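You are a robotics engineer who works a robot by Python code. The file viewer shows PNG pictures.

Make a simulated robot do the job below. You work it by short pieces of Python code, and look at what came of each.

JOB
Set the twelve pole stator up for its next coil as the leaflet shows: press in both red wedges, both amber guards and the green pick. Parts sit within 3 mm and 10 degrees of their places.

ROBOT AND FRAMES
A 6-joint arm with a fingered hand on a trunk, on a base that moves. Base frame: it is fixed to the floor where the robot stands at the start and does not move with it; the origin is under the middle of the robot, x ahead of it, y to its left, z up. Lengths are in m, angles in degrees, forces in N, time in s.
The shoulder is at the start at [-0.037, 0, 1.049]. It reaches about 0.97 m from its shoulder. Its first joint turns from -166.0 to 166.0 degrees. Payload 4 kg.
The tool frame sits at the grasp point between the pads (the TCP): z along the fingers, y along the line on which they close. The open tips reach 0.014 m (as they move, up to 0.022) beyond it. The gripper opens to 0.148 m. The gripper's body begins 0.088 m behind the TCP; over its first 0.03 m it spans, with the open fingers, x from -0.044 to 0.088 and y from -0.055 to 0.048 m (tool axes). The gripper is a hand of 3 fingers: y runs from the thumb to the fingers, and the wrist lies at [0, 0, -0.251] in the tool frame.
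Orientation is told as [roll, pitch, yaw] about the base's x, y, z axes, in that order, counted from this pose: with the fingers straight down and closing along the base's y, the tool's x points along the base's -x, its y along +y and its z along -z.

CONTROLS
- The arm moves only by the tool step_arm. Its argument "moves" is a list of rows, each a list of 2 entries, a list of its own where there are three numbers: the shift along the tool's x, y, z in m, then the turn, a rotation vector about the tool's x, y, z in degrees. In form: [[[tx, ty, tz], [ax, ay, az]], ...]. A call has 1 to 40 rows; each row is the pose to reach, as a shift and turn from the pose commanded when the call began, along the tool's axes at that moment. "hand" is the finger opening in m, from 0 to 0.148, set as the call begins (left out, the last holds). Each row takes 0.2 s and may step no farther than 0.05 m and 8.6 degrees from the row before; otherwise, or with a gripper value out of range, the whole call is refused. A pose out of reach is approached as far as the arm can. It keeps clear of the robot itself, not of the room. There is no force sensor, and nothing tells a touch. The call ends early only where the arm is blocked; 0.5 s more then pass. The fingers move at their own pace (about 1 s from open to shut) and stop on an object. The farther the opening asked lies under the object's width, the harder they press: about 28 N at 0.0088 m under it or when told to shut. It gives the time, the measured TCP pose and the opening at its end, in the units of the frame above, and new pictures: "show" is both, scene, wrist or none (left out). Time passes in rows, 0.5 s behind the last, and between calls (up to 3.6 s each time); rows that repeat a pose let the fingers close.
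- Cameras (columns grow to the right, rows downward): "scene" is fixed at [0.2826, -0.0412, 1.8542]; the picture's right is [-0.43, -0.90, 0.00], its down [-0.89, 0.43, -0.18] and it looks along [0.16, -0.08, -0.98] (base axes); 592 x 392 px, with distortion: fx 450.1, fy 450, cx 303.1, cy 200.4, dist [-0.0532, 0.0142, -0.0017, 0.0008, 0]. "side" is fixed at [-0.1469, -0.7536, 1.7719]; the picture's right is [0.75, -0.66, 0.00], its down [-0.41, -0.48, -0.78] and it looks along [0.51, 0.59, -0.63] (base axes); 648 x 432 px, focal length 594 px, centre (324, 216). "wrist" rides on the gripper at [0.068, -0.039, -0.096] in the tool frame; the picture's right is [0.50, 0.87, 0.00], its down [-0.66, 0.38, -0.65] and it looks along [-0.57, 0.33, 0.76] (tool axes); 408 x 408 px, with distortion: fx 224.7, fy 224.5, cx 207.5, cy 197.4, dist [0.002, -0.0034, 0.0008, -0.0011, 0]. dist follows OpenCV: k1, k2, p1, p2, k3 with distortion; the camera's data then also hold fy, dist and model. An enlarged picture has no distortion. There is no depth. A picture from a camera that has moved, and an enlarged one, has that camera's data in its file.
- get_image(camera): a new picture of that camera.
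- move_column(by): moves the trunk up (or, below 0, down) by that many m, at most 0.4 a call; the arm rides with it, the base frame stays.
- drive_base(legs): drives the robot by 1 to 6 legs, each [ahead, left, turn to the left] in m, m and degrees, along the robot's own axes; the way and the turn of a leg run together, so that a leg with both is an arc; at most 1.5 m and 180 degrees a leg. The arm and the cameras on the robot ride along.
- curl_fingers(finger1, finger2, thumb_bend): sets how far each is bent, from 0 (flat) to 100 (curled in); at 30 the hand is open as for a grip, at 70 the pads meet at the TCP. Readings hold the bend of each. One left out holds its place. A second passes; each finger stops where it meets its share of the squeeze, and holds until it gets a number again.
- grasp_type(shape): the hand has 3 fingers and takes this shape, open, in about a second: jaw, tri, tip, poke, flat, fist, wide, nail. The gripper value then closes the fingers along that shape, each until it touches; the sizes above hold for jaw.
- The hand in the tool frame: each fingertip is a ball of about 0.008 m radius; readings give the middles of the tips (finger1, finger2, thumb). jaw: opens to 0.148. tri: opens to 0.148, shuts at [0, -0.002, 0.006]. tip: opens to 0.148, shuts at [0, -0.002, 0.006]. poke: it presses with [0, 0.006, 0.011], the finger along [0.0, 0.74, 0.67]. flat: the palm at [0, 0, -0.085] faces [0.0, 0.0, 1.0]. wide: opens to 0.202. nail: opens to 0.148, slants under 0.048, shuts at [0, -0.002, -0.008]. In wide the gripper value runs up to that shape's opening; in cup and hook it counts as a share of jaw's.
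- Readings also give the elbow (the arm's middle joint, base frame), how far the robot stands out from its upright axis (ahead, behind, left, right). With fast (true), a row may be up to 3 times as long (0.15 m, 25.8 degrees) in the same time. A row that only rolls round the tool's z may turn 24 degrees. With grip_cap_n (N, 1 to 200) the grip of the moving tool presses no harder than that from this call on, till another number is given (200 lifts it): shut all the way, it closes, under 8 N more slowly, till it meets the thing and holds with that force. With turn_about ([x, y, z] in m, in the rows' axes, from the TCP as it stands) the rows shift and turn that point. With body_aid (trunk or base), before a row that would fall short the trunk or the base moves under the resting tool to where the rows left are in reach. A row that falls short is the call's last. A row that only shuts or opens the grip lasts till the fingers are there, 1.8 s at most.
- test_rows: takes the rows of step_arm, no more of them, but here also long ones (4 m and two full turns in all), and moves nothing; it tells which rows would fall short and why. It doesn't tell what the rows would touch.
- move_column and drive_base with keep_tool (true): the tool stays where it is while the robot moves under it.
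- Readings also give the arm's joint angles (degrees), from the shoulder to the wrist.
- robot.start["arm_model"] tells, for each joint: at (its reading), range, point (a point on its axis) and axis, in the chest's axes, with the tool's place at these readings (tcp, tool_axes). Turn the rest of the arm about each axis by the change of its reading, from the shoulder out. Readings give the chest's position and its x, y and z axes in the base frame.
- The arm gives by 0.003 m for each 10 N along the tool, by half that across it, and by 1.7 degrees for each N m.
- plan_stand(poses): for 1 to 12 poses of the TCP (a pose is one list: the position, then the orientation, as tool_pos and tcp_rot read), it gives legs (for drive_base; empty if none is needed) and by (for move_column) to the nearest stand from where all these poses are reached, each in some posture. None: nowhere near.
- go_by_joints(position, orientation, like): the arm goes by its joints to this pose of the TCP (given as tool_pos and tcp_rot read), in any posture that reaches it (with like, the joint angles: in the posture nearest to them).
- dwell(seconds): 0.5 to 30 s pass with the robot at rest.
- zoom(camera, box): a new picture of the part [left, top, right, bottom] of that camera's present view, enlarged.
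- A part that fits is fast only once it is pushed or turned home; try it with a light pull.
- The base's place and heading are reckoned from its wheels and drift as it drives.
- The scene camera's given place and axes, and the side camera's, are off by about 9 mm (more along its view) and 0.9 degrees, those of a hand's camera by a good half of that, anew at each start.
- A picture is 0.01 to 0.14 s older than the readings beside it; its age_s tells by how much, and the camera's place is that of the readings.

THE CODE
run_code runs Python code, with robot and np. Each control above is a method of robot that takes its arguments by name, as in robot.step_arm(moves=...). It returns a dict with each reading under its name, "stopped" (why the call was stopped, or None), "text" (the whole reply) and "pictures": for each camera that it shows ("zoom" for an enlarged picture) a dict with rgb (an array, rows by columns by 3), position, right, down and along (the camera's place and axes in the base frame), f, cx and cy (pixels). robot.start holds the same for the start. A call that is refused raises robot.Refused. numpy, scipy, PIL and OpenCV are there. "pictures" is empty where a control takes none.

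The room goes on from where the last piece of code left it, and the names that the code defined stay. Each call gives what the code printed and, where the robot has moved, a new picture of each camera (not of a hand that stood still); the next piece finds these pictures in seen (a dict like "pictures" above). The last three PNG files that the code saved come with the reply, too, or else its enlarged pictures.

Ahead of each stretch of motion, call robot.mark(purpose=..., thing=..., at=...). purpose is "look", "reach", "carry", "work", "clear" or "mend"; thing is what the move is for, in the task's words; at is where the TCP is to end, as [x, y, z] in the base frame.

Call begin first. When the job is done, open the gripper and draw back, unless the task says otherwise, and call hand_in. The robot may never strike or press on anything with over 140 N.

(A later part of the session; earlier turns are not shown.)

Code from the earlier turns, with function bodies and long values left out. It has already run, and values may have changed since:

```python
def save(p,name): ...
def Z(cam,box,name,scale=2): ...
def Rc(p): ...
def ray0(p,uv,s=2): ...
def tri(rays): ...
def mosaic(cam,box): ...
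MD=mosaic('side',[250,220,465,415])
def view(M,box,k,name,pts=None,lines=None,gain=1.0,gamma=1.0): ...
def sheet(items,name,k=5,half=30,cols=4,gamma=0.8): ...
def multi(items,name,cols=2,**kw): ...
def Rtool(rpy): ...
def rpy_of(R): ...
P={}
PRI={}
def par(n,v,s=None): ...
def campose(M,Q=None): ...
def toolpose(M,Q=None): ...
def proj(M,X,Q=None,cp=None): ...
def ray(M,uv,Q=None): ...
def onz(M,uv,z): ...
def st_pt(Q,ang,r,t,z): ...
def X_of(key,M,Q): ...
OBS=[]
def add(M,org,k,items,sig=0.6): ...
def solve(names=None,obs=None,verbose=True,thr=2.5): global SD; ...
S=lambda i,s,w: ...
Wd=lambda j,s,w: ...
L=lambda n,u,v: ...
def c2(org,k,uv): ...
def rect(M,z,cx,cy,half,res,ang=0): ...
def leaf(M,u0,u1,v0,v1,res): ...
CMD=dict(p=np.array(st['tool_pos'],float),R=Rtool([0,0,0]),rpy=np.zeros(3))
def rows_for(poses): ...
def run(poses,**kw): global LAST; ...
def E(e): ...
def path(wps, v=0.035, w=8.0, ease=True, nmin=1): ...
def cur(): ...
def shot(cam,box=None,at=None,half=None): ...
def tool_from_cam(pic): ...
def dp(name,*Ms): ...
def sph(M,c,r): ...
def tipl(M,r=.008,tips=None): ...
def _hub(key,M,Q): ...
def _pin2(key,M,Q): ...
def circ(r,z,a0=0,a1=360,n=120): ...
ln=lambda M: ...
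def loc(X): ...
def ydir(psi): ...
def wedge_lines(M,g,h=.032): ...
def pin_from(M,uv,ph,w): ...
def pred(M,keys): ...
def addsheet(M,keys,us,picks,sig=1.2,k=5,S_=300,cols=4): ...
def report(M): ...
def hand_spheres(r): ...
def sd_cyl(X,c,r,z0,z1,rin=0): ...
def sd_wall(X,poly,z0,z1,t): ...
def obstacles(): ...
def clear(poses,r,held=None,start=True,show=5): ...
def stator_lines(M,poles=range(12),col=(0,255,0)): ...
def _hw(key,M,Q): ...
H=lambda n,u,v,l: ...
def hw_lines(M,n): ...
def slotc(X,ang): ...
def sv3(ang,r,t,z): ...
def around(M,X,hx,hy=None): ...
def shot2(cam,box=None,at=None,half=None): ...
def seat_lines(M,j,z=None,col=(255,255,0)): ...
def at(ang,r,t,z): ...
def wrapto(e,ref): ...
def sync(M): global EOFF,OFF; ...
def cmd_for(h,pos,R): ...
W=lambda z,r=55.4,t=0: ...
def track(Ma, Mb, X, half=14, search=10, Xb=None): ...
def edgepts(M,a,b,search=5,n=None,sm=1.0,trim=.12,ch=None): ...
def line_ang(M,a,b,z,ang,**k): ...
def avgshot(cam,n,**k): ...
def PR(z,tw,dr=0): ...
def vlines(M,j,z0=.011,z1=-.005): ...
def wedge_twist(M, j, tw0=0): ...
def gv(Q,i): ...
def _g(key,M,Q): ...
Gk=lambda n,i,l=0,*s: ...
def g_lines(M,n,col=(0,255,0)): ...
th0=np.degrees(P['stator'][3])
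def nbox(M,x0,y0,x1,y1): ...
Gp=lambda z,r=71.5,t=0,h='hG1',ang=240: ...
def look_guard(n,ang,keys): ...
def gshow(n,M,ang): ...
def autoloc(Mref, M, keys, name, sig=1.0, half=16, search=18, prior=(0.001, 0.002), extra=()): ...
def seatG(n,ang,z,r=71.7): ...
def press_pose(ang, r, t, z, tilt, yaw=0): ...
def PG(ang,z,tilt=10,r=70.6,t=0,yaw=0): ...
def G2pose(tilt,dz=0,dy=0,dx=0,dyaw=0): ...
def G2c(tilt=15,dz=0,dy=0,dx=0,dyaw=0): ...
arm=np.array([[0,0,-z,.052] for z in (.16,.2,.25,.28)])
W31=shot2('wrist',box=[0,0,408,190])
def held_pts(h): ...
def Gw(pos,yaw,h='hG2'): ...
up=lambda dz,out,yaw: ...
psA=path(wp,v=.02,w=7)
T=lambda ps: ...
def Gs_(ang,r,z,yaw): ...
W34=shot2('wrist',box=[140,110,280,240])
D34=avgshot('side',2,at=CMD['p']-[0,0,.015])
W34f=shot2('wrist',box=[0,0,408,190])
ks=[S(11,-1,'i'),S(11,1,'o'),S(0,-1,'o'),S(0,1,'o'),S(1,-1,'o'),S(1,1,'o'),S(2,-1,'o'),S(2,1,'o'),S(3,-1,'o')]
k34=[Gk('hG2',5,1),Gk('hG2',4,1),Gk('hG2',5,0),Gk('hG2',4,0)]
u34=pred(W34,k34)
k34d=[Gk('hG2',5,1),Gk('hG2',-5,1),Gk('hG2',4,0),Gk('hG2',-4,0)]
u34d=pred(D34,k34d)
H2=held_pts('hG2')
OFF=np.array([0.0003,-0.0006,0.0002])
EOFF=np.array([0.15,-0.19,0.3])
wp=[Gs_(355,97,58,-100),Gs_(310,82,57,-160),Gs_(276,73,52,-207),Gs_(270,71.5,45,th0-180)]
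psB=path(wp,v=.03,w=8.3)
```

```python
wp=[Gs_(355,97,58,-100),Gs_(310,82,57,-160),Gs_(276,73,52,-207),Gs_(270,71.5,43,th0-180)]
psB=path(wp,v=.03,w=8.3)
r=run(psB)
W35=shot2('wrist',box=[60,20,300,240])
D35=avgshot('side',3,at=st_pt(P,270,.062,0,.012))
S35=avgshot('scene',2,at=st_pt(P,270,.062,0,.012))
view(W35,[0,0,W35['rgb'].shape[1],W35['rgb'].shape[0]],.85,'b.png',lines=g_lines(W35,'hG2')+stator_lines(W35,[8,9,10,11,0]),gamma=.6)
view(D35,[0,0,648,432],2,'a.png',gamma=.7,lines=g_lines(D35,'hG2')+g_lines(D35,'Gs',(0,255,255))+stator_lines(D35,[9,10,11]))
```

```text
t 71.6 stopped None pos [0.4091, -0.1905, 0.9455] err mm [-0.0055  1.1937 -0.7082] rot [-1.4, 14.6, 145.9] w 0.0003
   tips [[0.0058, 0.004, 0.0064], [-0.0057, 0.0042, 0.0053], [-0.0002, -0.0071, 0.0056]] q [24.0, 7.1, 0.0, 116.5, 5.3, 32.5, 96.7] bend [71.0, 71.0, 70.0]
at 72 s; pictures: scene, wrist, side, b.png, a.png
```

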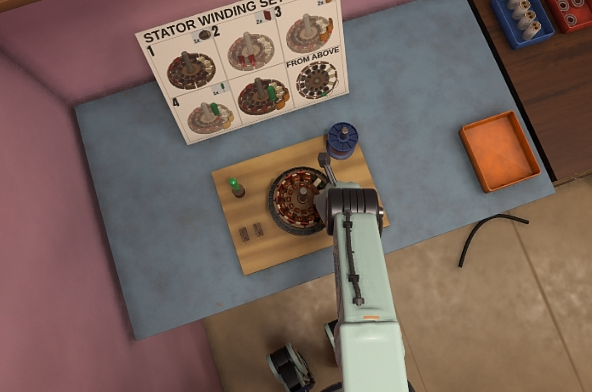

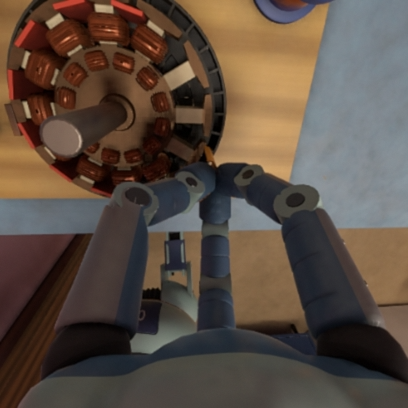

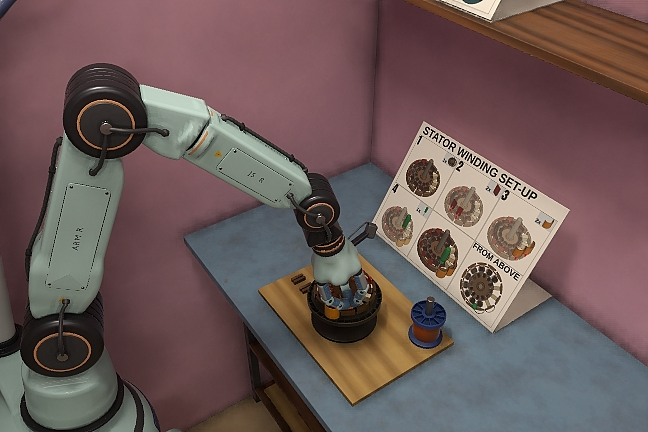

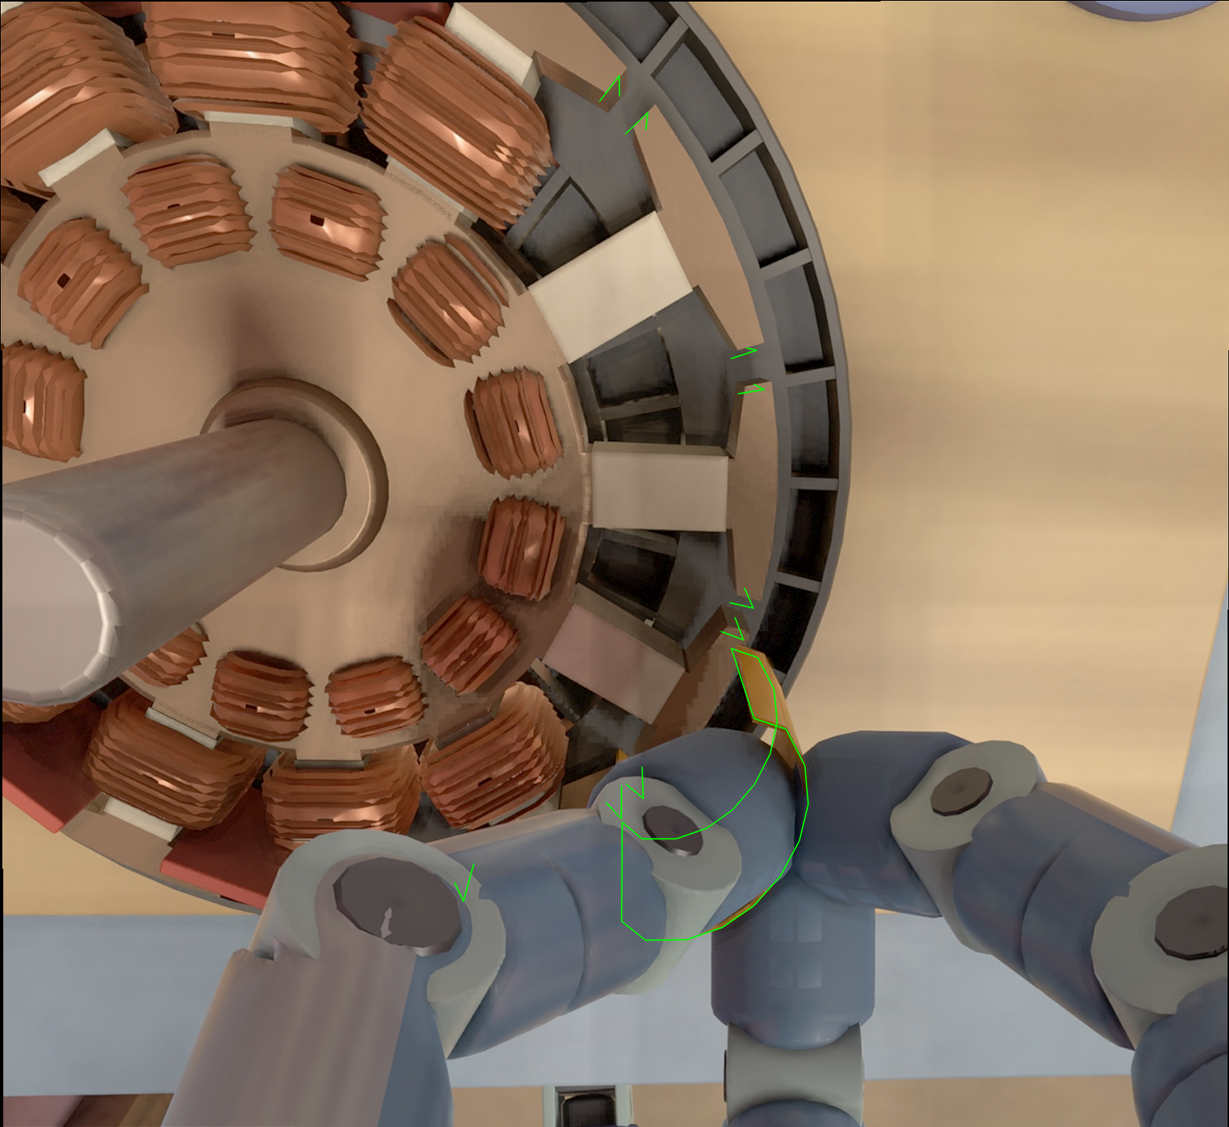

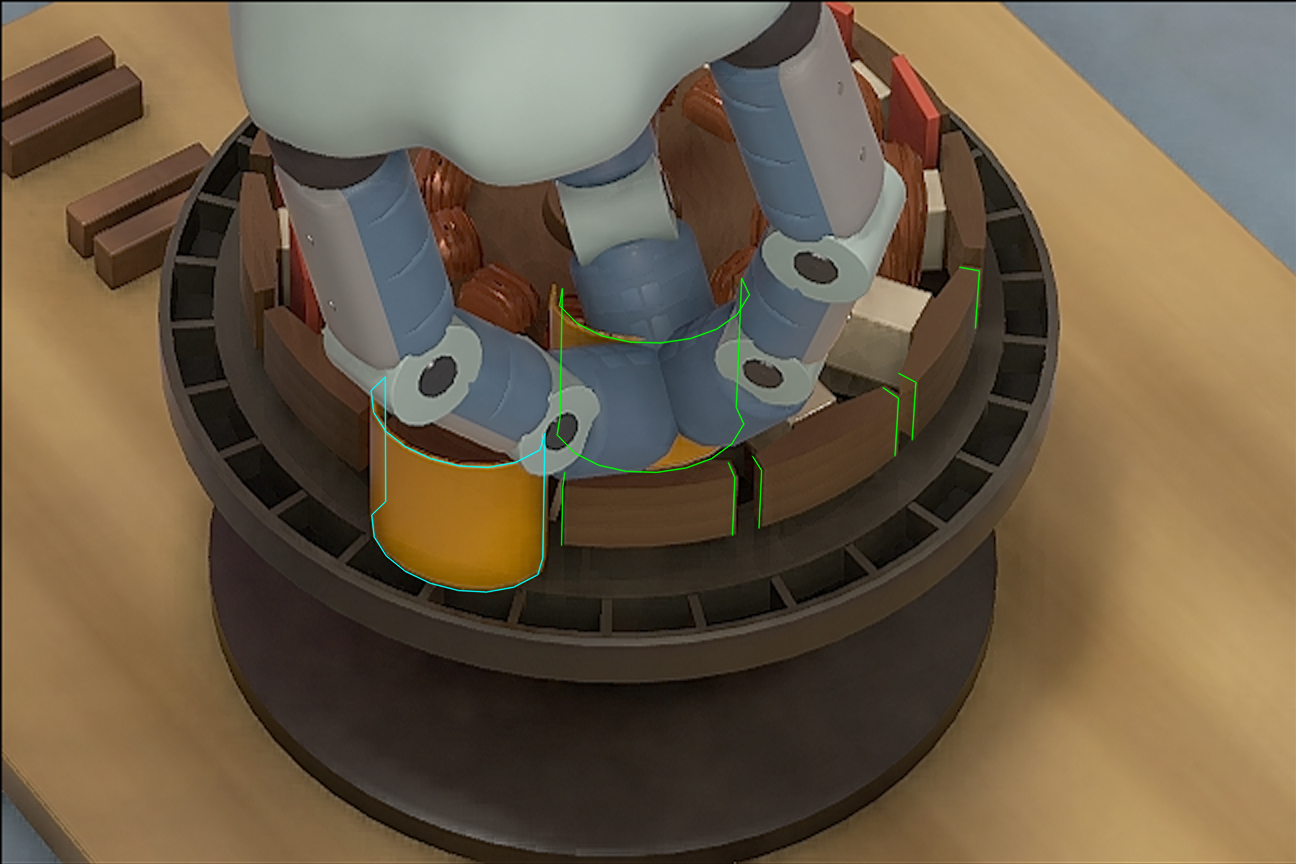

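```python
k35=[S(0,-1,'o'),S(11,1,'o'),S(11,-1,'o'),S(10,1,'o'),S(10,-1,'o'),S(9,1,'o'),Gk('hG2',5,1),Gk('hG2',4,1),Gk('hG2',5,0),Gk('hG2',4,0),Gk('hG2',3,0),Gk('hG2',-2,0)]; u35=pred(W35,k35)
sheet([(W35,u) for u in u35],'a.png',k=5,half=30,gamma=.6)
view(D35,[260,125,400,285],7,'b.png',gamma=.7)
```

```text
at 72 s; pictures: a.png, b.png
```

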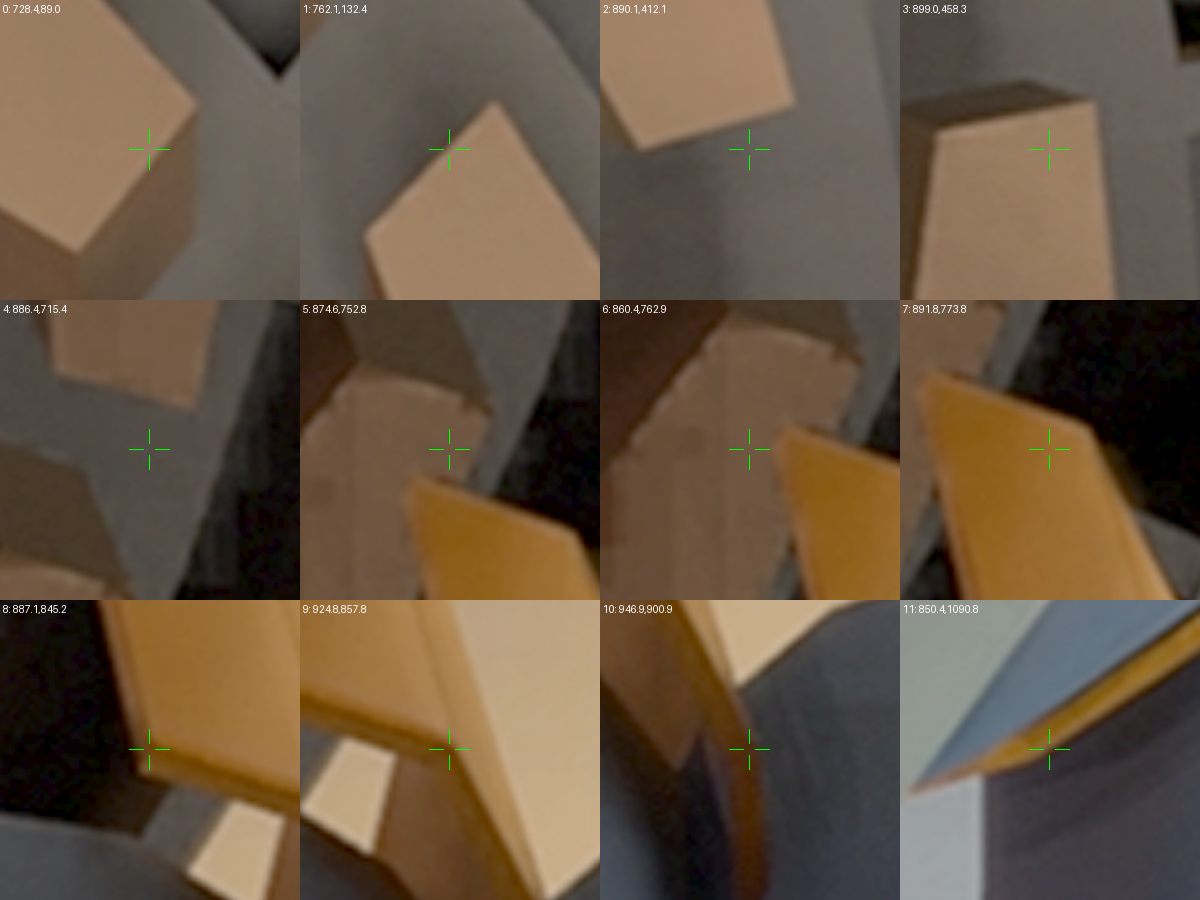

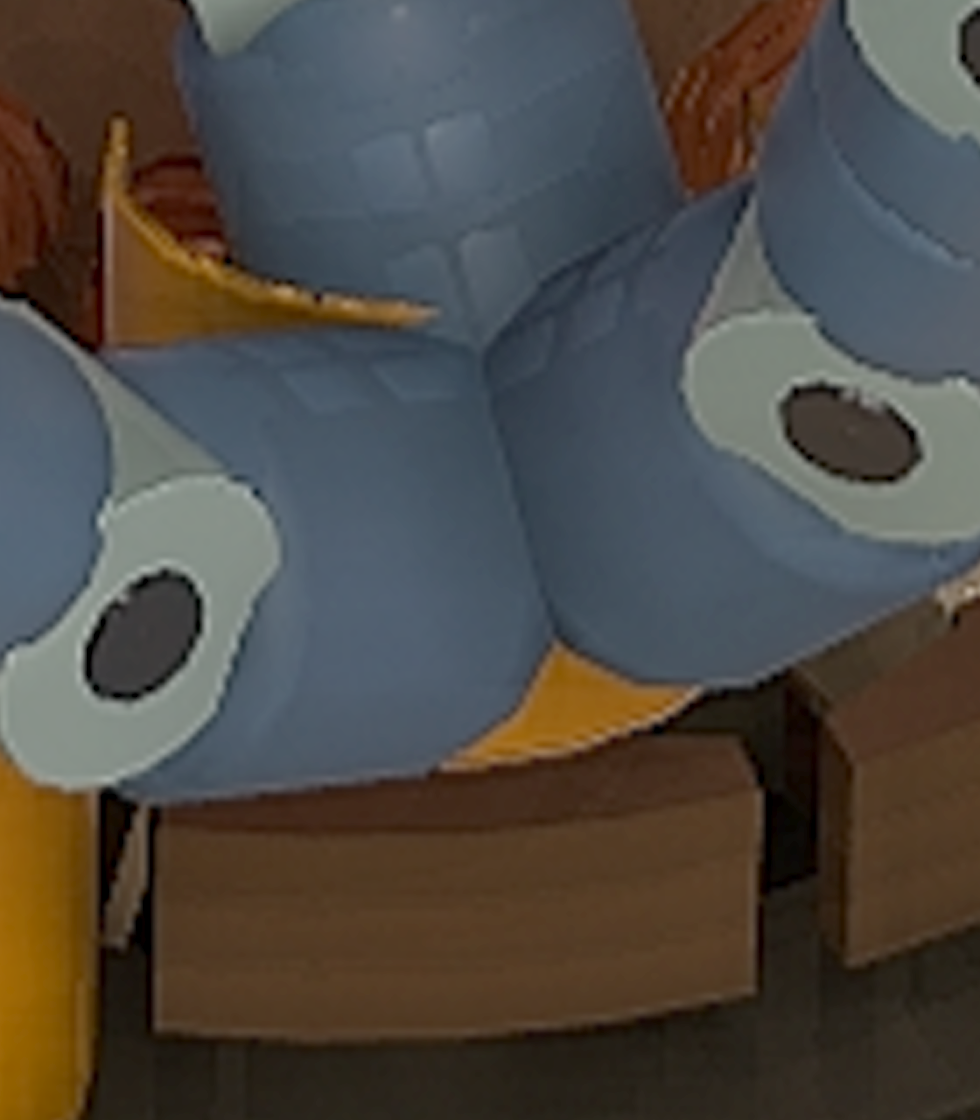

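```python
dp('dp35',W35,D35,S35); PRI['dp35']=(np.zeros(6),np.array([.0015]*3+[.003]*3))
par('hG2b',P['hG2'],[.0005,.0003,.0005,.015,.05,.03])
k35=k35[:6]+[Gk('hG2b',5,1),Gk('hG2b',4,1),Gk('hG2b',5,0),Gk('hG2b',4,0)]
addsheet(W35,k35,u35,[(198,104),(495,100),(795,103),(1096,100),(192,408),(491,411),(785,437),(1082,435),(144,757),(441,751)],sig=.9)
add(D35,[260,125],7,[(Gk('hG2b',-5,0),(119,123)),(Gk('hG2b',-4,0),(114,190))],sig=.6)
solve(['dp35','hG2b'],[o_ for o_ in OBS if o_[0].get('dp')=='dp35']); report(W35)
print(P['hG2b'][:3]*1e3,np.degrees(P['hG2b'][3:]),SD['hG2b']); gshow('hG2b',W35,270)
view(D35,[260,125,400,285],6,'b.png',gamma=.7,lines=g_lines(D35,'hG2b')+stator_lines(D35,[9,10]))
view(W35,[700,650,1050,1150],2,'a.png',gamma=.6,lines=g_lines(W35,'hG2b')+stator_lines(W35,[9,10])+g_lines(W35,'Gs',(0,255,255)))
```

```text
rms(sig) 0.5518687244030719
true [ 0.4086 -0.1912  0.9469] [ -1.2641  14.1561 145.8593]  true-cmd mm [-0.4588  0.511   0.6906] true-read [-0.7588  1.111   0.4906] true-cam [-0.6718 -1.0937  1.1299] [ -1.4893  14.6004 145.7789]
[-0.0486 -2.0997  0.9645] [ -2.6393 -12.7869   2.5787] [0.0002 0.0001 0.0003 0.0032 0.0031 0.0116]
0 [[57.83, 13.14, 43.92], [61.53, 13.98, 44.01], [71.03, -1.17, 43.82], [61.82, -16.5, 43.29], [58.11, -15.73, 43.24]]
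1 [[58.37, 13.86, 13.86], [62.07, 14.7, 13.94], [71.57, -0.45, 13.75], [62.36, -15.78, 13.22], [58.64, -15.0, 13.17]]
at 72 s; pictures: b.png, a.png
```

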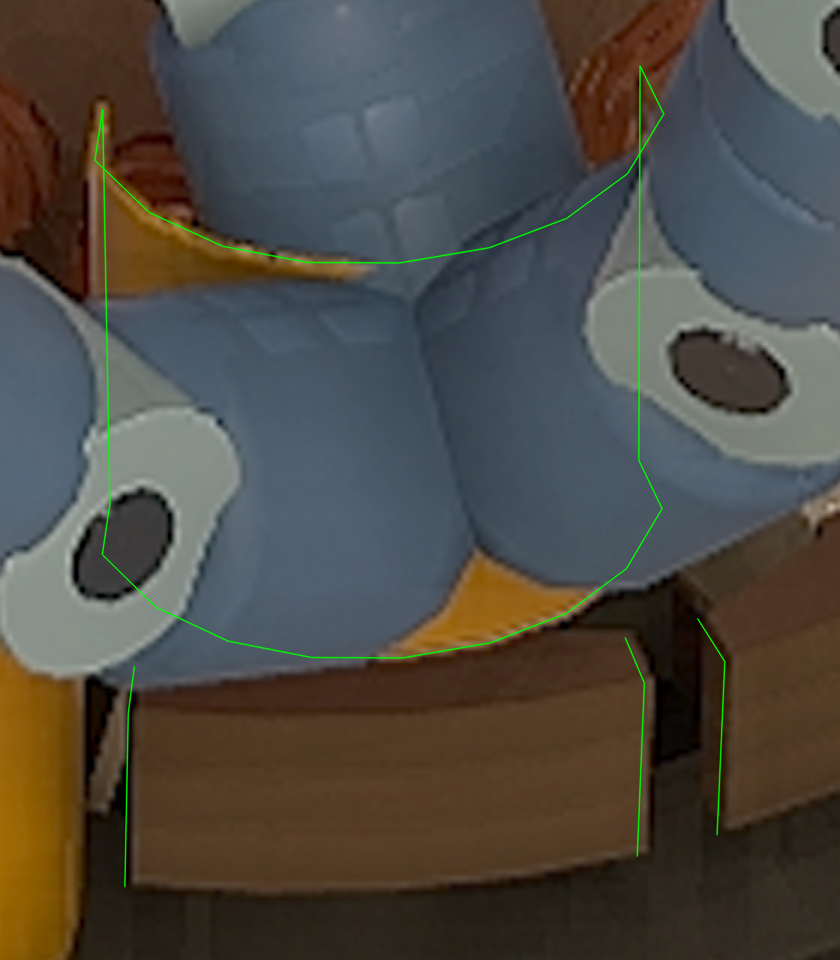

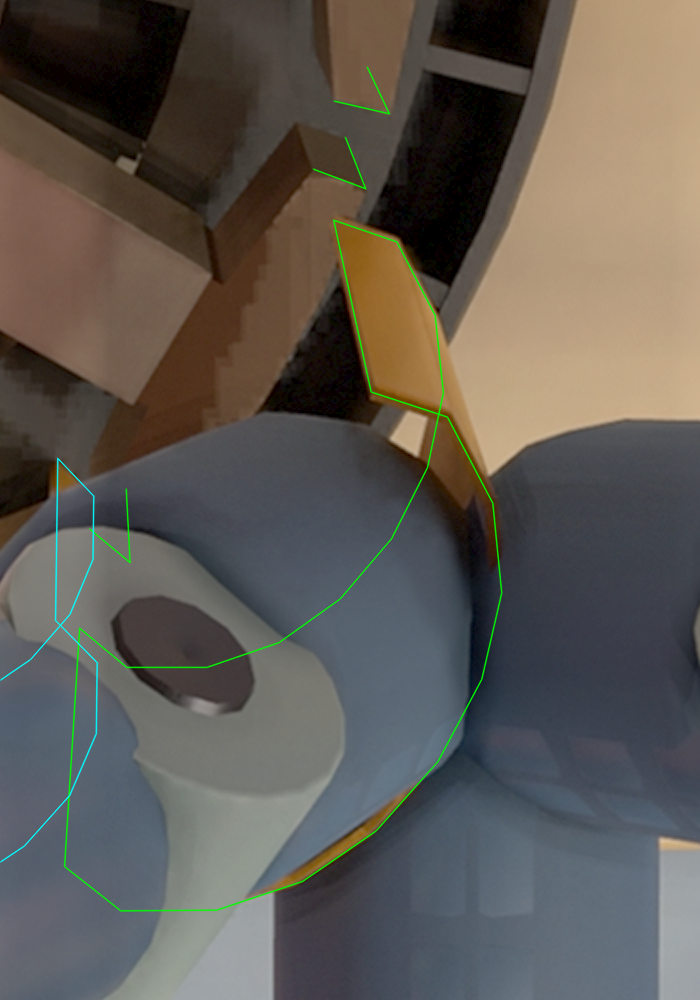

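```python
for k in [S(9,1,'b'),S(10,-1,'b'),S(10,1,'b'),S(11,-1,'b'),S(11,1,'o'),S(7,-1,'o')]:
    print(k,track(MD,D35,X_of(k,D35,P),10,6)[1:])
for nm,X in (('holder',np.array([.4486,-.0171,.82])),('foot',st_pt(P,280,.072,0,-.088))):
    try: print(nm,track(MD,D35,X,14,6)[1:])
    except Exception as e: print(e)
ST0=P['stator'].copy(); PRI_st=PRI.get('stator')
add(D35,[260,125],7,[(S(9,-1,'o'),(160,825)),(S(9,-1,'b'),(155,1032)),(S(9,1,'o'),(761,790)),(S(9,1,'b'),(755,992)),(S(10,-1,'o'),(855,768)),(S(10,-1,'b'),(848,967))],sig=.6)
PRI['stator']=(ST0.copy(),np.array([.0005,.0005,.0001,.001]))
solve(['dp35','hG2b','stator'],[o_ for o_ in OBS if o_[0].get('dp')=='dp35']); report(W35); print((P['stator']-ST0)*1e3)
print(P['hG2b'][:3]*1e3,np.degrees(P['hG2b'][3:]),SD['hG2b']); gshow('hG2b',W35,270)
view(D35,[230,125,400,310],5,'b.png',gamma=.7,lines=g_lines(D35,'hG2b')+stator_lines(D35,[9,10])+g_lines(D35,'Gs',(0,255,255)))
```

```text
('shoe', 9, 1, 'b') (array([-6.,  1.]), np.float32(0.8139335))
('shoe', 10, -1, 'b') (array([ 1.0827, -0.8902]), np.float32(0.34113097))
('shoe', 10, 1, 'b') (array([-3.7859,  2.2902]), np.float32(0.74611306))
('shoe', 11, -1, 'b') (array([-6.,  1.]), np.float32(0.7612148))
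('shoe', 11, 1, 'o') (array([ 0.5783, -0.7609]), np.float32(0.94290316))
('shoe', 7, -1, 'o') (array([1.1614, 0.0279]), np.float32(0.83849984))
holder (array([-0.3982, -0.2286]), np.float32(0.724984))
foot (array([ 6., -1.]), np.float32(0.38440418))
rms(sig) 0.5099768692563138
true [ 0.4091 -0.1911  0.9468] [ -1.2369  14.34   145.8604]  true-cmd mm [-0.013  0.601  0.616] true-read [-0.313  1.201  0.416] true-cam [-0.226  -1.0037  1.0553] [ -1.4893  14.6004 145.7789]
[ 0.5534 -0.0277  0.0154  0.2828]
[-0.2915 -2.1113  1.2557] [ -2.6608 -12.7071   2.9383] [0.0002 0.0001 0.0003 0.0032 0.0031 0.0117]
0 [[57.89, 12.89, 43.56], [61.59, 13.71, 43.65], [70.99, -1.51, 43.38], [61.68, -16.77, 42.79], [57.97, -15.97, 42.74]]
1 [[58.43, 13.75, 13.5], [62.13, 14.56, 13.59], [71.53, -0.66, 13.32], [62.22, -15.92, 12.72], [58.51, -15.12, 12.68]]
at 72 s; pictures: b.png
```

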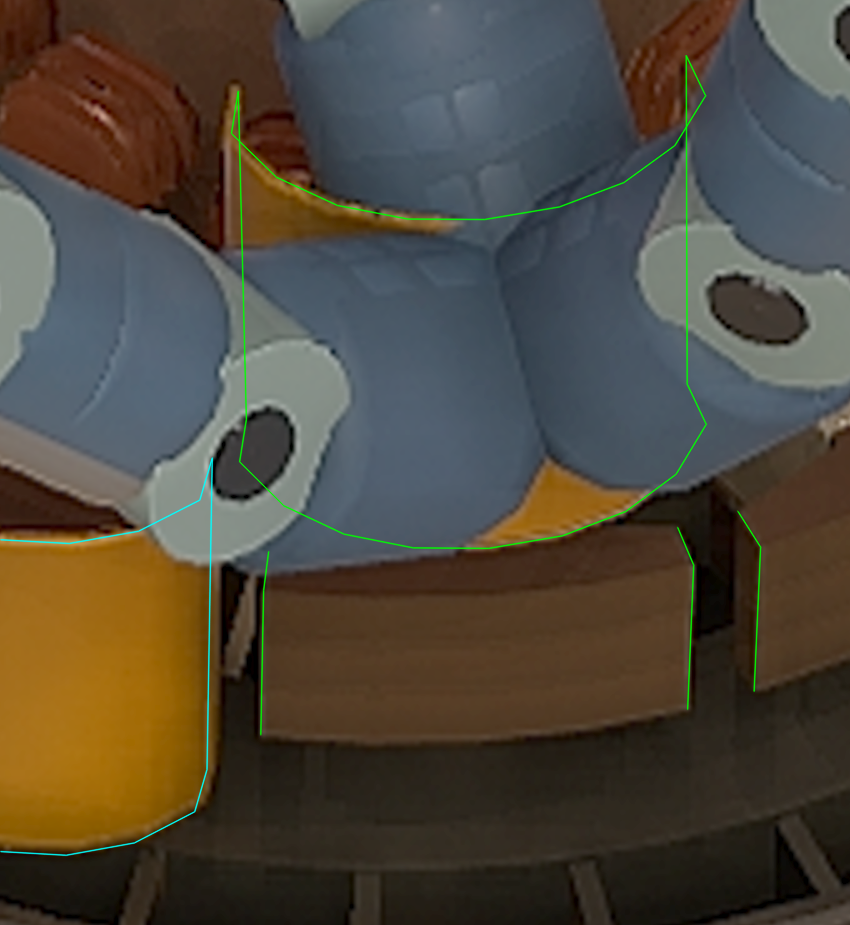

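```python
sync(W35); print(OFF,EOFF)
G2p=lambda z,r=71.5,t=0,h='hG2b':Gp(z,r,t,h,270)
ps=[G2p(41.5),G2p(37),G2p(32.5)]
H2=held_pts('hG2b'); clear(T(ps),7,held=H2,start=False,show=5)
r=run(ps)
def look_g(n,ref,hn,hprev):
    W=shot2('wrist',box=[110,40,270,220]); D=avgshot('side',3,at=st_pt(P,270,.062,0,.012))
    autoloc(ref,W,[S(0,-1,'o'),S(11,1,'o'),S(11,1,'i'),S(11,-1,'o'),S(11,-1,'i'),S(10,1,'o'),S(10,1,'i'),S(10,-1,'o'),S(10,-1,'i')],'dp%d'%n,extra=(D,))
    par(hn,P[hprev],[.0004,.0003,.0004,.01,.03,.02])
    for i,l in((5,1),(4,1),(5,0),(4,0)):
        u,d,c=track(ref,W,X_of(Gk(hprev,i,l),ref,P),9,10,Xb=X_of(Gk(hprev,i,l),W,P)); print(i,l,d,c)
    return W,D
W36,D36=look_g(36,W35,'hG2c','hG2b'); gshow('hG2b',W36,270)
k36=[Gk('hG2c',5,1),Gk('hG2c',4,1),Gk('hG2c',5,0),Gk('hG2c',4,0)]; u36=pred(W36,k36)
sheet([(W36,u) for u in u36],'c.png',k=5,half=30,gamma=.6)
view(D36,[230,125,400,310],5,'b.png',gamma=.7,lines=g_lines(D36,'hG2b')+stator_lines(D36,[9,10]))
view(W36,around(W36,X_of(Gk('hG2b',5,1),W36,P),150),3,'a.png',gamma=.6,lines=g_lines(W36,'hG2b')+stator_lines(W36,[9,10]))
```

```text
[-0.      0.0006  0.0006] [ 0.1588 -0.0848  0.2208]
clearance: [('stator', 1.4, 'row1', 'sph96'), ('G1s', 1.4, 'row0', 'sph92'), ('coils', 7.0, 'row0', 'sph92'), ('shaft', 12.2, 'row0', 'sph48'), ('plate', 22.4, 'row1', 'sph104')]
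t 72.4 stopped None pos [0.4097, -0.1932, 0.9364] err mm [-0.3111 -0.1546  1.1183] rot [-2.6, 12.6, 145.2] w 0.0003
   tips [[0.0058, 0.004, 0.0064], [-0.0057, 0.0042, 0.0053], [-0.0002, -0.0071, 0.0056]] q [24.9, 9.2, 0.0, 115.2, 8.1, 33.6, 94.3] bend [71.0, 71.0, 70.0]
[0.99, 0.99, 0.95, 0.95, 0.87, 0.49]
rms(sig) 3.3901218621595164
  big wrist ('shoe', 10, -1, 'o') [-9.7017  3.3247]
true [ 0.4107 -0.1927  0.9425] [ -2.3812  12.7823 145.2451]  true-cmd mm [0.7324 0.3932 7.1705] true-read [ 0.7454 -0.2078  6.5545] true-cam [ 0.4266 -1.3344  7.365 ] [ -2.6411  12.6011 145.1317]
5 1 [ 1.106  -0.2476] 0.8111219
4 1 [0.9336 1.0697] 0.9130396
5 0 [-0.9235 -1.0894] 0.9524053
4 0 [ 0.1859 -0.0454] 0.9787728
0 [[58.2, 15.21, 39.06], [61.91, 16.0, 39.06], [71.21, 0.73, 39.05], [61.8, -14.49, 39.05], [58.1, -13.67, 39.05]]
1 [[58.19, 15.22, 8.98], [61.9, 16.01, 8.98], [71.21, 0.73, 8.97], [61.8, -14.48, 8.97], [58.09, -13.66, 8.97]]
at 72 s; pictures: scene, wrist, side, c.png, b.png, a.png
```

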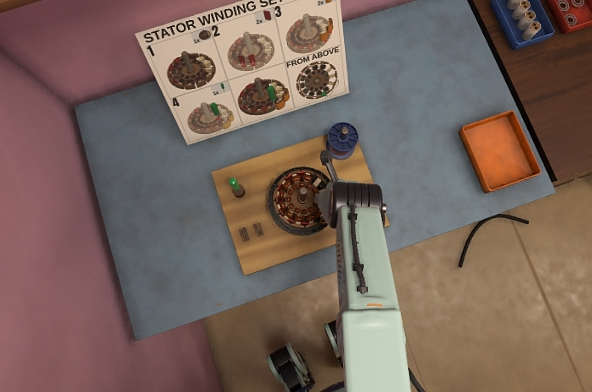

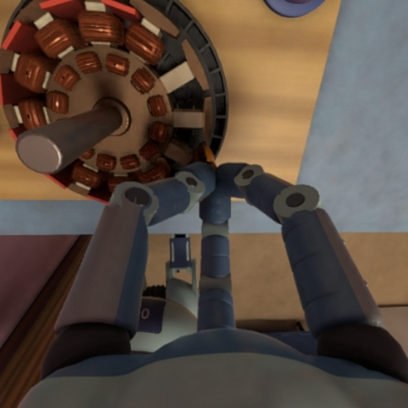

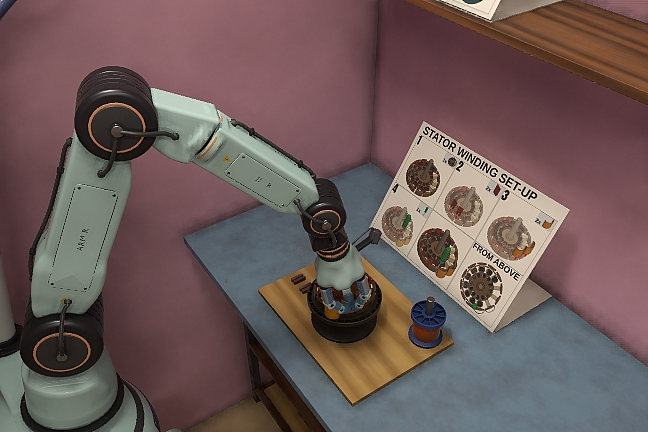

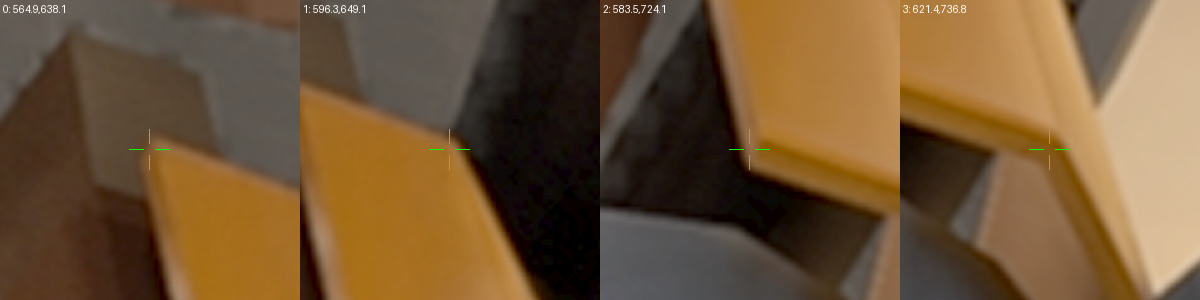

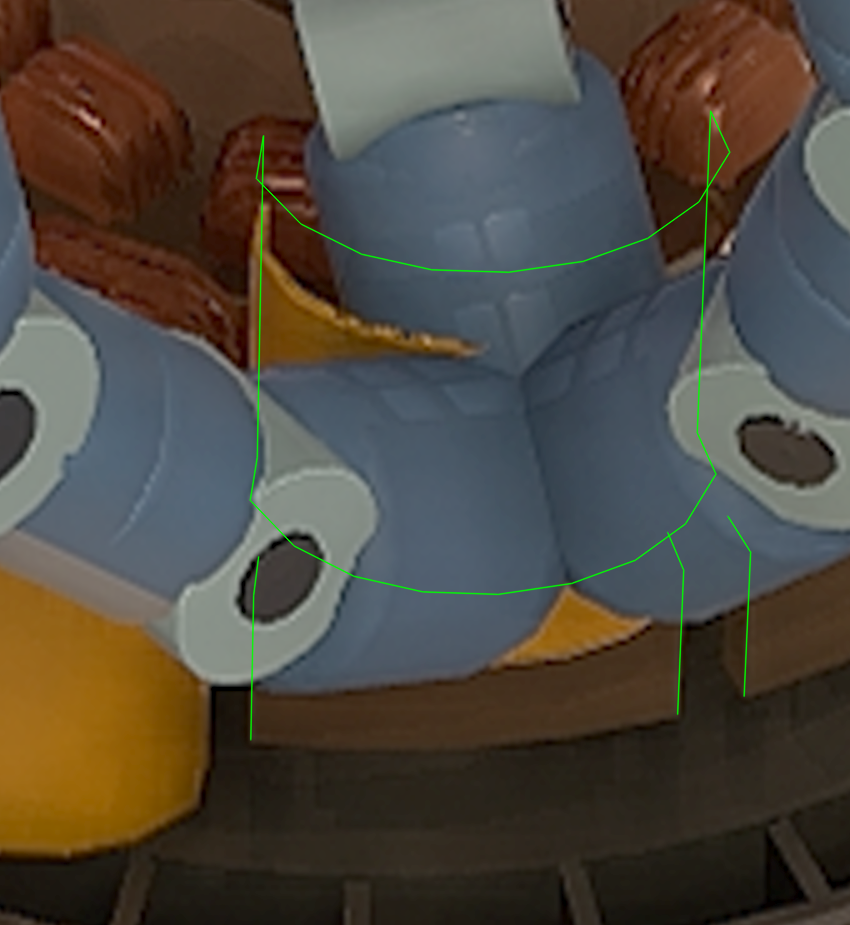

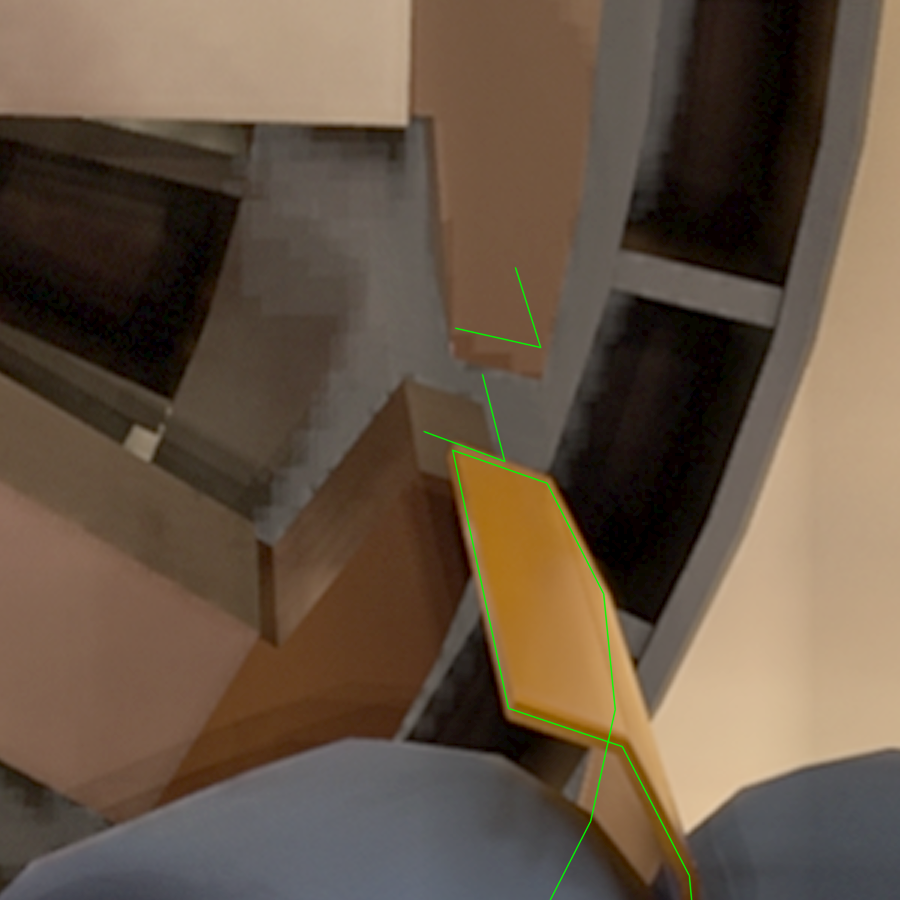

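```python
OBS[:]=[o_ for o_ in OBS if o_[0].get('dp')!='dp36']
W36=shot2('wrist',box=[100,10,270,220]); dp('dp36',W36,D36); PRI['dp36']=(np.zeros(6),np.array([.001]*3+[.002]*3))
k36=[S(0,-1,'o'),S(11,1,'o'),S(11,-1,'o'),S(10,1,'o'),S(10,-1,'o'),S(10,-1,'i'),S(9,1,'i'),S(9,1,'b'),Gk('hG2c',5,1),Gk('hG2c',4,1),Gk('hG2c',5,0),Gk('hG2c',4,0)]; u36=pred(W36,k36)
sheet([(W36,u) for u in u36],'c.png',k=5,half=30,gamma=.55)
view(D36,[230,125,400,310],5,'b.png',gamma=.6,lines=g_lines(D36,'hG2b'))
```

```text
at 72 s; pictures: c.png, b.png
```

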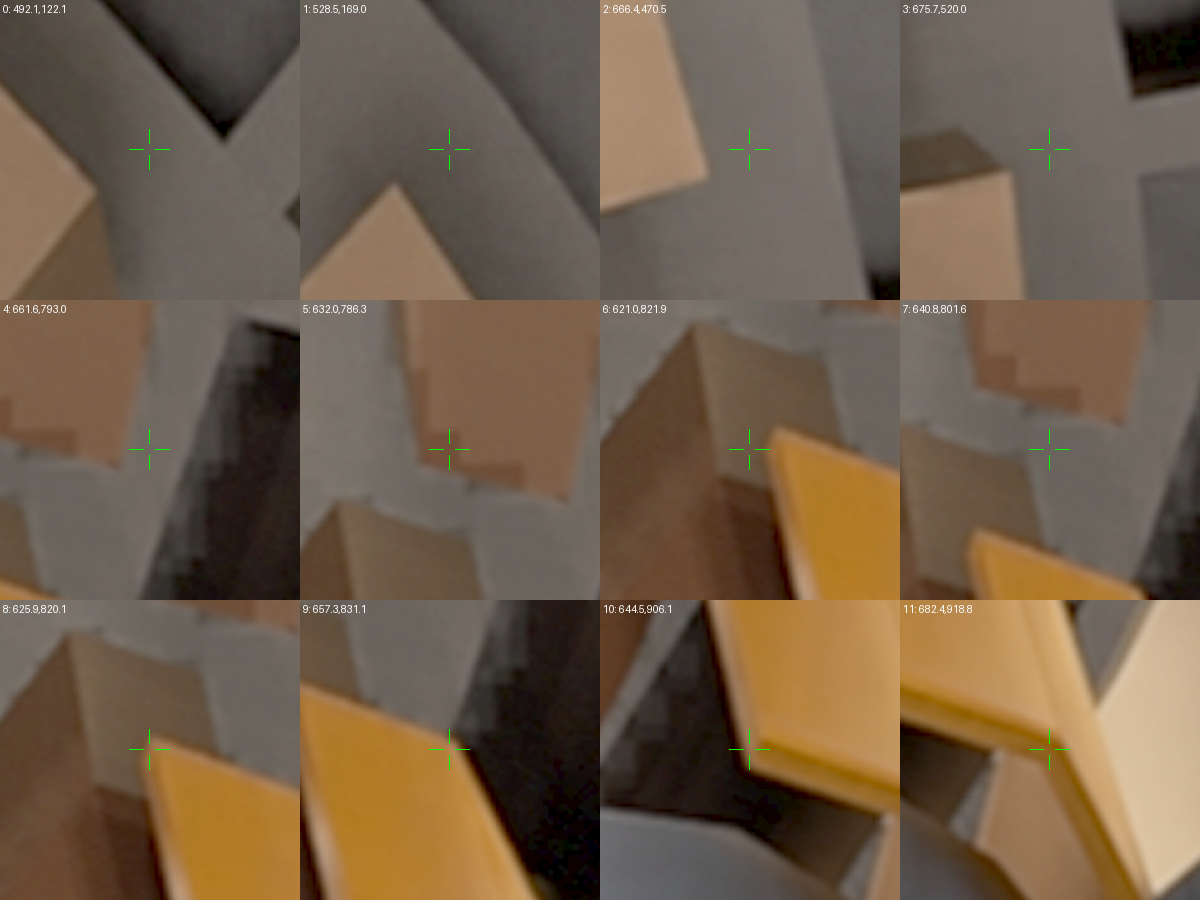

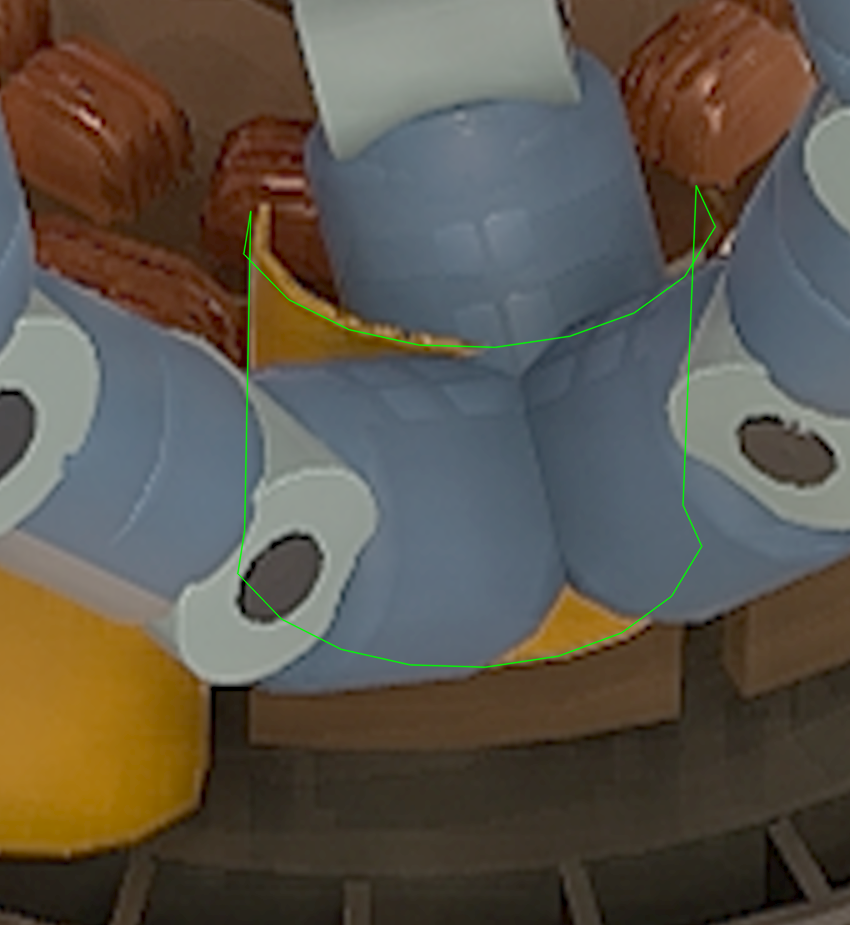

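```python
addsheet(W36,k36,u36,[(98,190),(395,181),(709,177),(1010,170),(121,468),(419,463),(718,477),(1027,456,1.5),(149,748),(450,750),(749,753),(1051,749)],sig=.9)
add(D36,[230,125],5,[(Gk('hG2c',-5,0),(264,205)),(Gk('hG2c',-4,0),(258,249)),(S(9,-1,'b'),(251,744)),(S(9,1,'b'),(680,718)),(S(10,-1,'b'),(745,697))],sig=.6)
ST1=P['stator'].copy(); PRI['stator']=(ST1.copy(),np.array([.0003,.0003,.0001,.001]))
solve(['dp36','hG2c','stator'],[o_ for o_ in OBS if o_[0].get('dp')=='dp36']); report(W36); print((P['stator']-ST1)*1e3)
print(P['hG2c'][:3]*1e3,np.degrees(P['hG2c'][3:]),SD['hG2c']); gshow('hG2c',W36,270)
multi([(D36,[230,125,400,310],4,dict(lines=g_lines(D36,'hG2c')+stator_lines(D36,[9,10]))),(W36,around(W36,X_of(Gk('hG2c',5,1),W36,P),120),3,dict(lines=g_lines(W36,'hG2c')+stator_lines(W36,[9,10])))],'a.png',gamma=.6)
```

```text
rms(sig) 0.6361188904897711
true [ 0.4104 -0.1932  0.9362] [ -2.3552  12.7401 145.2231]  true-cmd mm [ 0.3593 -0.1739  0.888 ] true-read [ 0.3723 -0.7749  0.2719] true-cam [ 0.0535 -1.9016  1.0824] [ -2.6411  12.6011 145.1317]
[-0.0856 -0.1087 -0.0172  0.7717]
[-0.2083 -2.2384  0.9918] [ -2.6414 -12.6826   3.1476] [0.0002 0.0001 0.0002 0.003  0.003  0.0099]
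0 [[58.69, 15.28, 33.07], [62.41, 16.06, 33.07], [71.64, 0.74, 33.07], [62.15, -14.43, 33.08], [58.45, -13.59, 33.08]]
1 [[58.68, 15.28, 2.99], [62.39, 16.06, 2.99], [71.62, 0.73, 2.99], [62.14, -14.43, 2.99], [58.44, -13.6, 3.0]]
at 72 s; pictures: a.png
```

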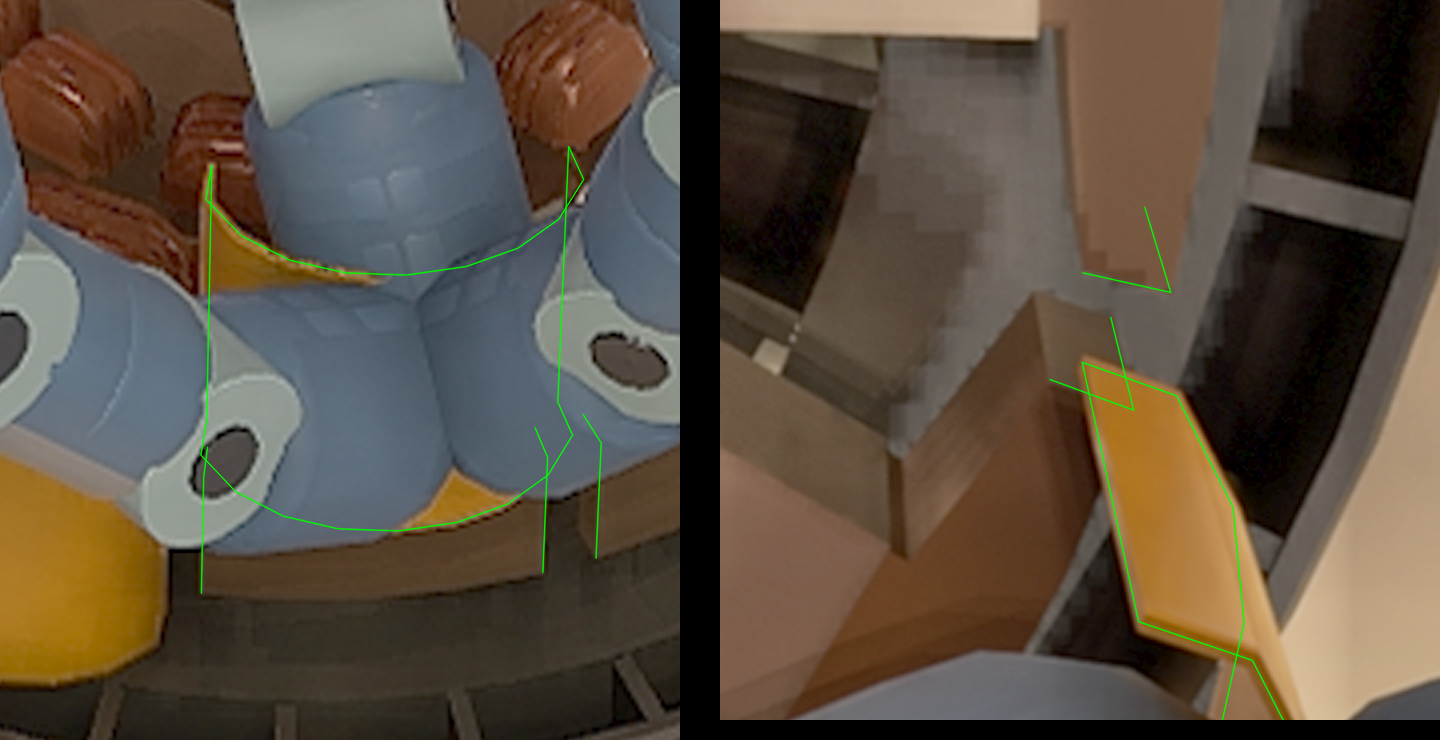

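```python
sync(W36)
def tvec(ang,r,t,z): return st_pt(P,ang,r/1e3,t/1e3,z/1e3)-P['stator'][:3]
ps=[(CMD['p']+tvec(270,-.05,-.9,-1.0),CMD['rpy']),(CMD['p']+tvec(270,-.05,-.9,-2.2),CMD['rpy'])]
r=run(ps)
def look_g(n,ref,Dref,hprev,hn):
    W=shot2('wrist',box=[100,10,270,220]); D=avgshot('side',3,at=st_pt(P,270,.062,0,.012)); nm='dp%d'%n
    dp(nm,W,D); PRI[nm]=(np.zeros(6),np.array([.001]*3+[.0015]*3)); par(hn,P[hprev],[.0004,.0003,.0004,.01,.03,.02])
    for Mr,key,uv,s in [o_ for o_ in OBS if o_[0] is ref or o_[0] is Dref]:
        Mn=W if Mr is ref else D; kn=key if key[0]!='g' else (key[0],hn)+key[2:]
        X=X_of(key,Mr,P); u,d,c=track(Mr,Mn,X,10 if Mn is W else 6,14 if Mn is W else 5,Xb=X_of(kn,Mn,P))
        print(Mr['cam'],key,np.round(d,1),round(float(c),2))
        if c>.85: OBS.append((Mn,kn,u+(uv-proj(Mr,X)),s))
    solve([nm,hn],[o_ for o_ in OBS if o_[0].get('dp')==nm]); report(W); print(P[hn][:3]*1e3,np.degrees(P[hn][3:])); gshow(hn,W,270)
    multi([(D,[230,125,400,310],4,dict(lines=g_lines(D,hn)+stator_lines(D,[9,10]))),(W,around(W,X_of(Gk(hn,5,1),W,P),120),3,dict(lines=g_lines(W,hn)+stator_lines(W,[9,10])))],'a.png',gamma=.6)
    return W,D
W37,D37=look_g(37,W36,D36,'hG2c','hG2d')
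```

```text
t 73.2 stopped None pos [0.4098, -0.1916, 0.9318] err mm [ 0.4756  0.8615 -1.2817] rot [-2.6, 12.6, 145.3] w 0.0003
   tips [[0.0058, 0.004, 0.0064], [-0.0057, 0.0042, 0.0053], [-0.0002, -0.0071, 0.0056]] q [24.8, 9.2, 0.0, 115.6, 8.2, 33.2, 94.2] bend [71.0, 71.0, 70.0]
wrist ('shoe', 0, -1, 'o') [-0.1 -2.9] 0.99
wrist ('shoe', 11, 1, 'o') [ 0.1 -2.6] 0.99
wrist ('shoe', 11, -1, 'o') [ 0.1 -1.1] 0.99
wrist ('shoe', 10, 1, 'o') [-0.2 -1.2] 0.99
wrist ('shoe', 10, -1, 'o') [ 0.3 -2.1] 0.64
wrist ('shoe', 10, -1, 'i') [-10. -14.] 0.71
wrist ('shoe', 9, 1, 'i') [-4.9  1.2] 0.73
wrist ('shoe', 9, 1, 'b') [0.6 1. ] 0.89
wrist ('g', 'hG2c', 5, 1) [ 0.1 -0.1] 0.94
wrist ('g', 'hG2c', 4, 1) [1.8 3.4] 0.97
wrist ('g', 'hG2c', 5, 0) [0.1 0. ] 1.0
wrist ('g', 'hG2c', 4, 0) [-0.4  0.4] 0.96
side ('g', 'hG2c', -5, 0) [0.2 0.1] 0.74
side ('g', 'hG2c', -4, 0) [0.2 0.6] 0.89
side ('shoe', 9, -1, 'b') [0.1 2.1] 0.79
side ('shoe', 9, 1, 'b') [-0.   0.1] 0.99
side ('shoe', 10, -1, 'b') [-0.  0.] 0.96
rms(sig) 0.8316065510105699
true [ 0.4096 -0.1927  0.9336] [ -2.3611  12.7104 145.2151]  true-cmd mm [ 0.2324 -0.1902  0.5342] true-read [-0.1269 -0.0162 -0.3537] true-cam [-0.4902 -1.1099  0.7382] [ -2.6143  12.7606 145.2445]
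[-0.1626 -2.2515  0.8254] [ -2.9697 -12.8416   3.1028]
0 [[58.73, 14.3, 30.57], [62.44, 15.07, 30.59], [71.67, -0.25, 30.69], [62.19, -15.42, 30.69], [58.49, -14.58, 30.67]]
1 [[58.88, 14.2, 0.49], [62.6, 14.98, 0.51], [71.83, -0.35, 0.61], [62.34, -15.51, 0.61], [58.65, -14.68, 0.59]]
at 73 s; pictures: scene, wrist, side, a.png
```

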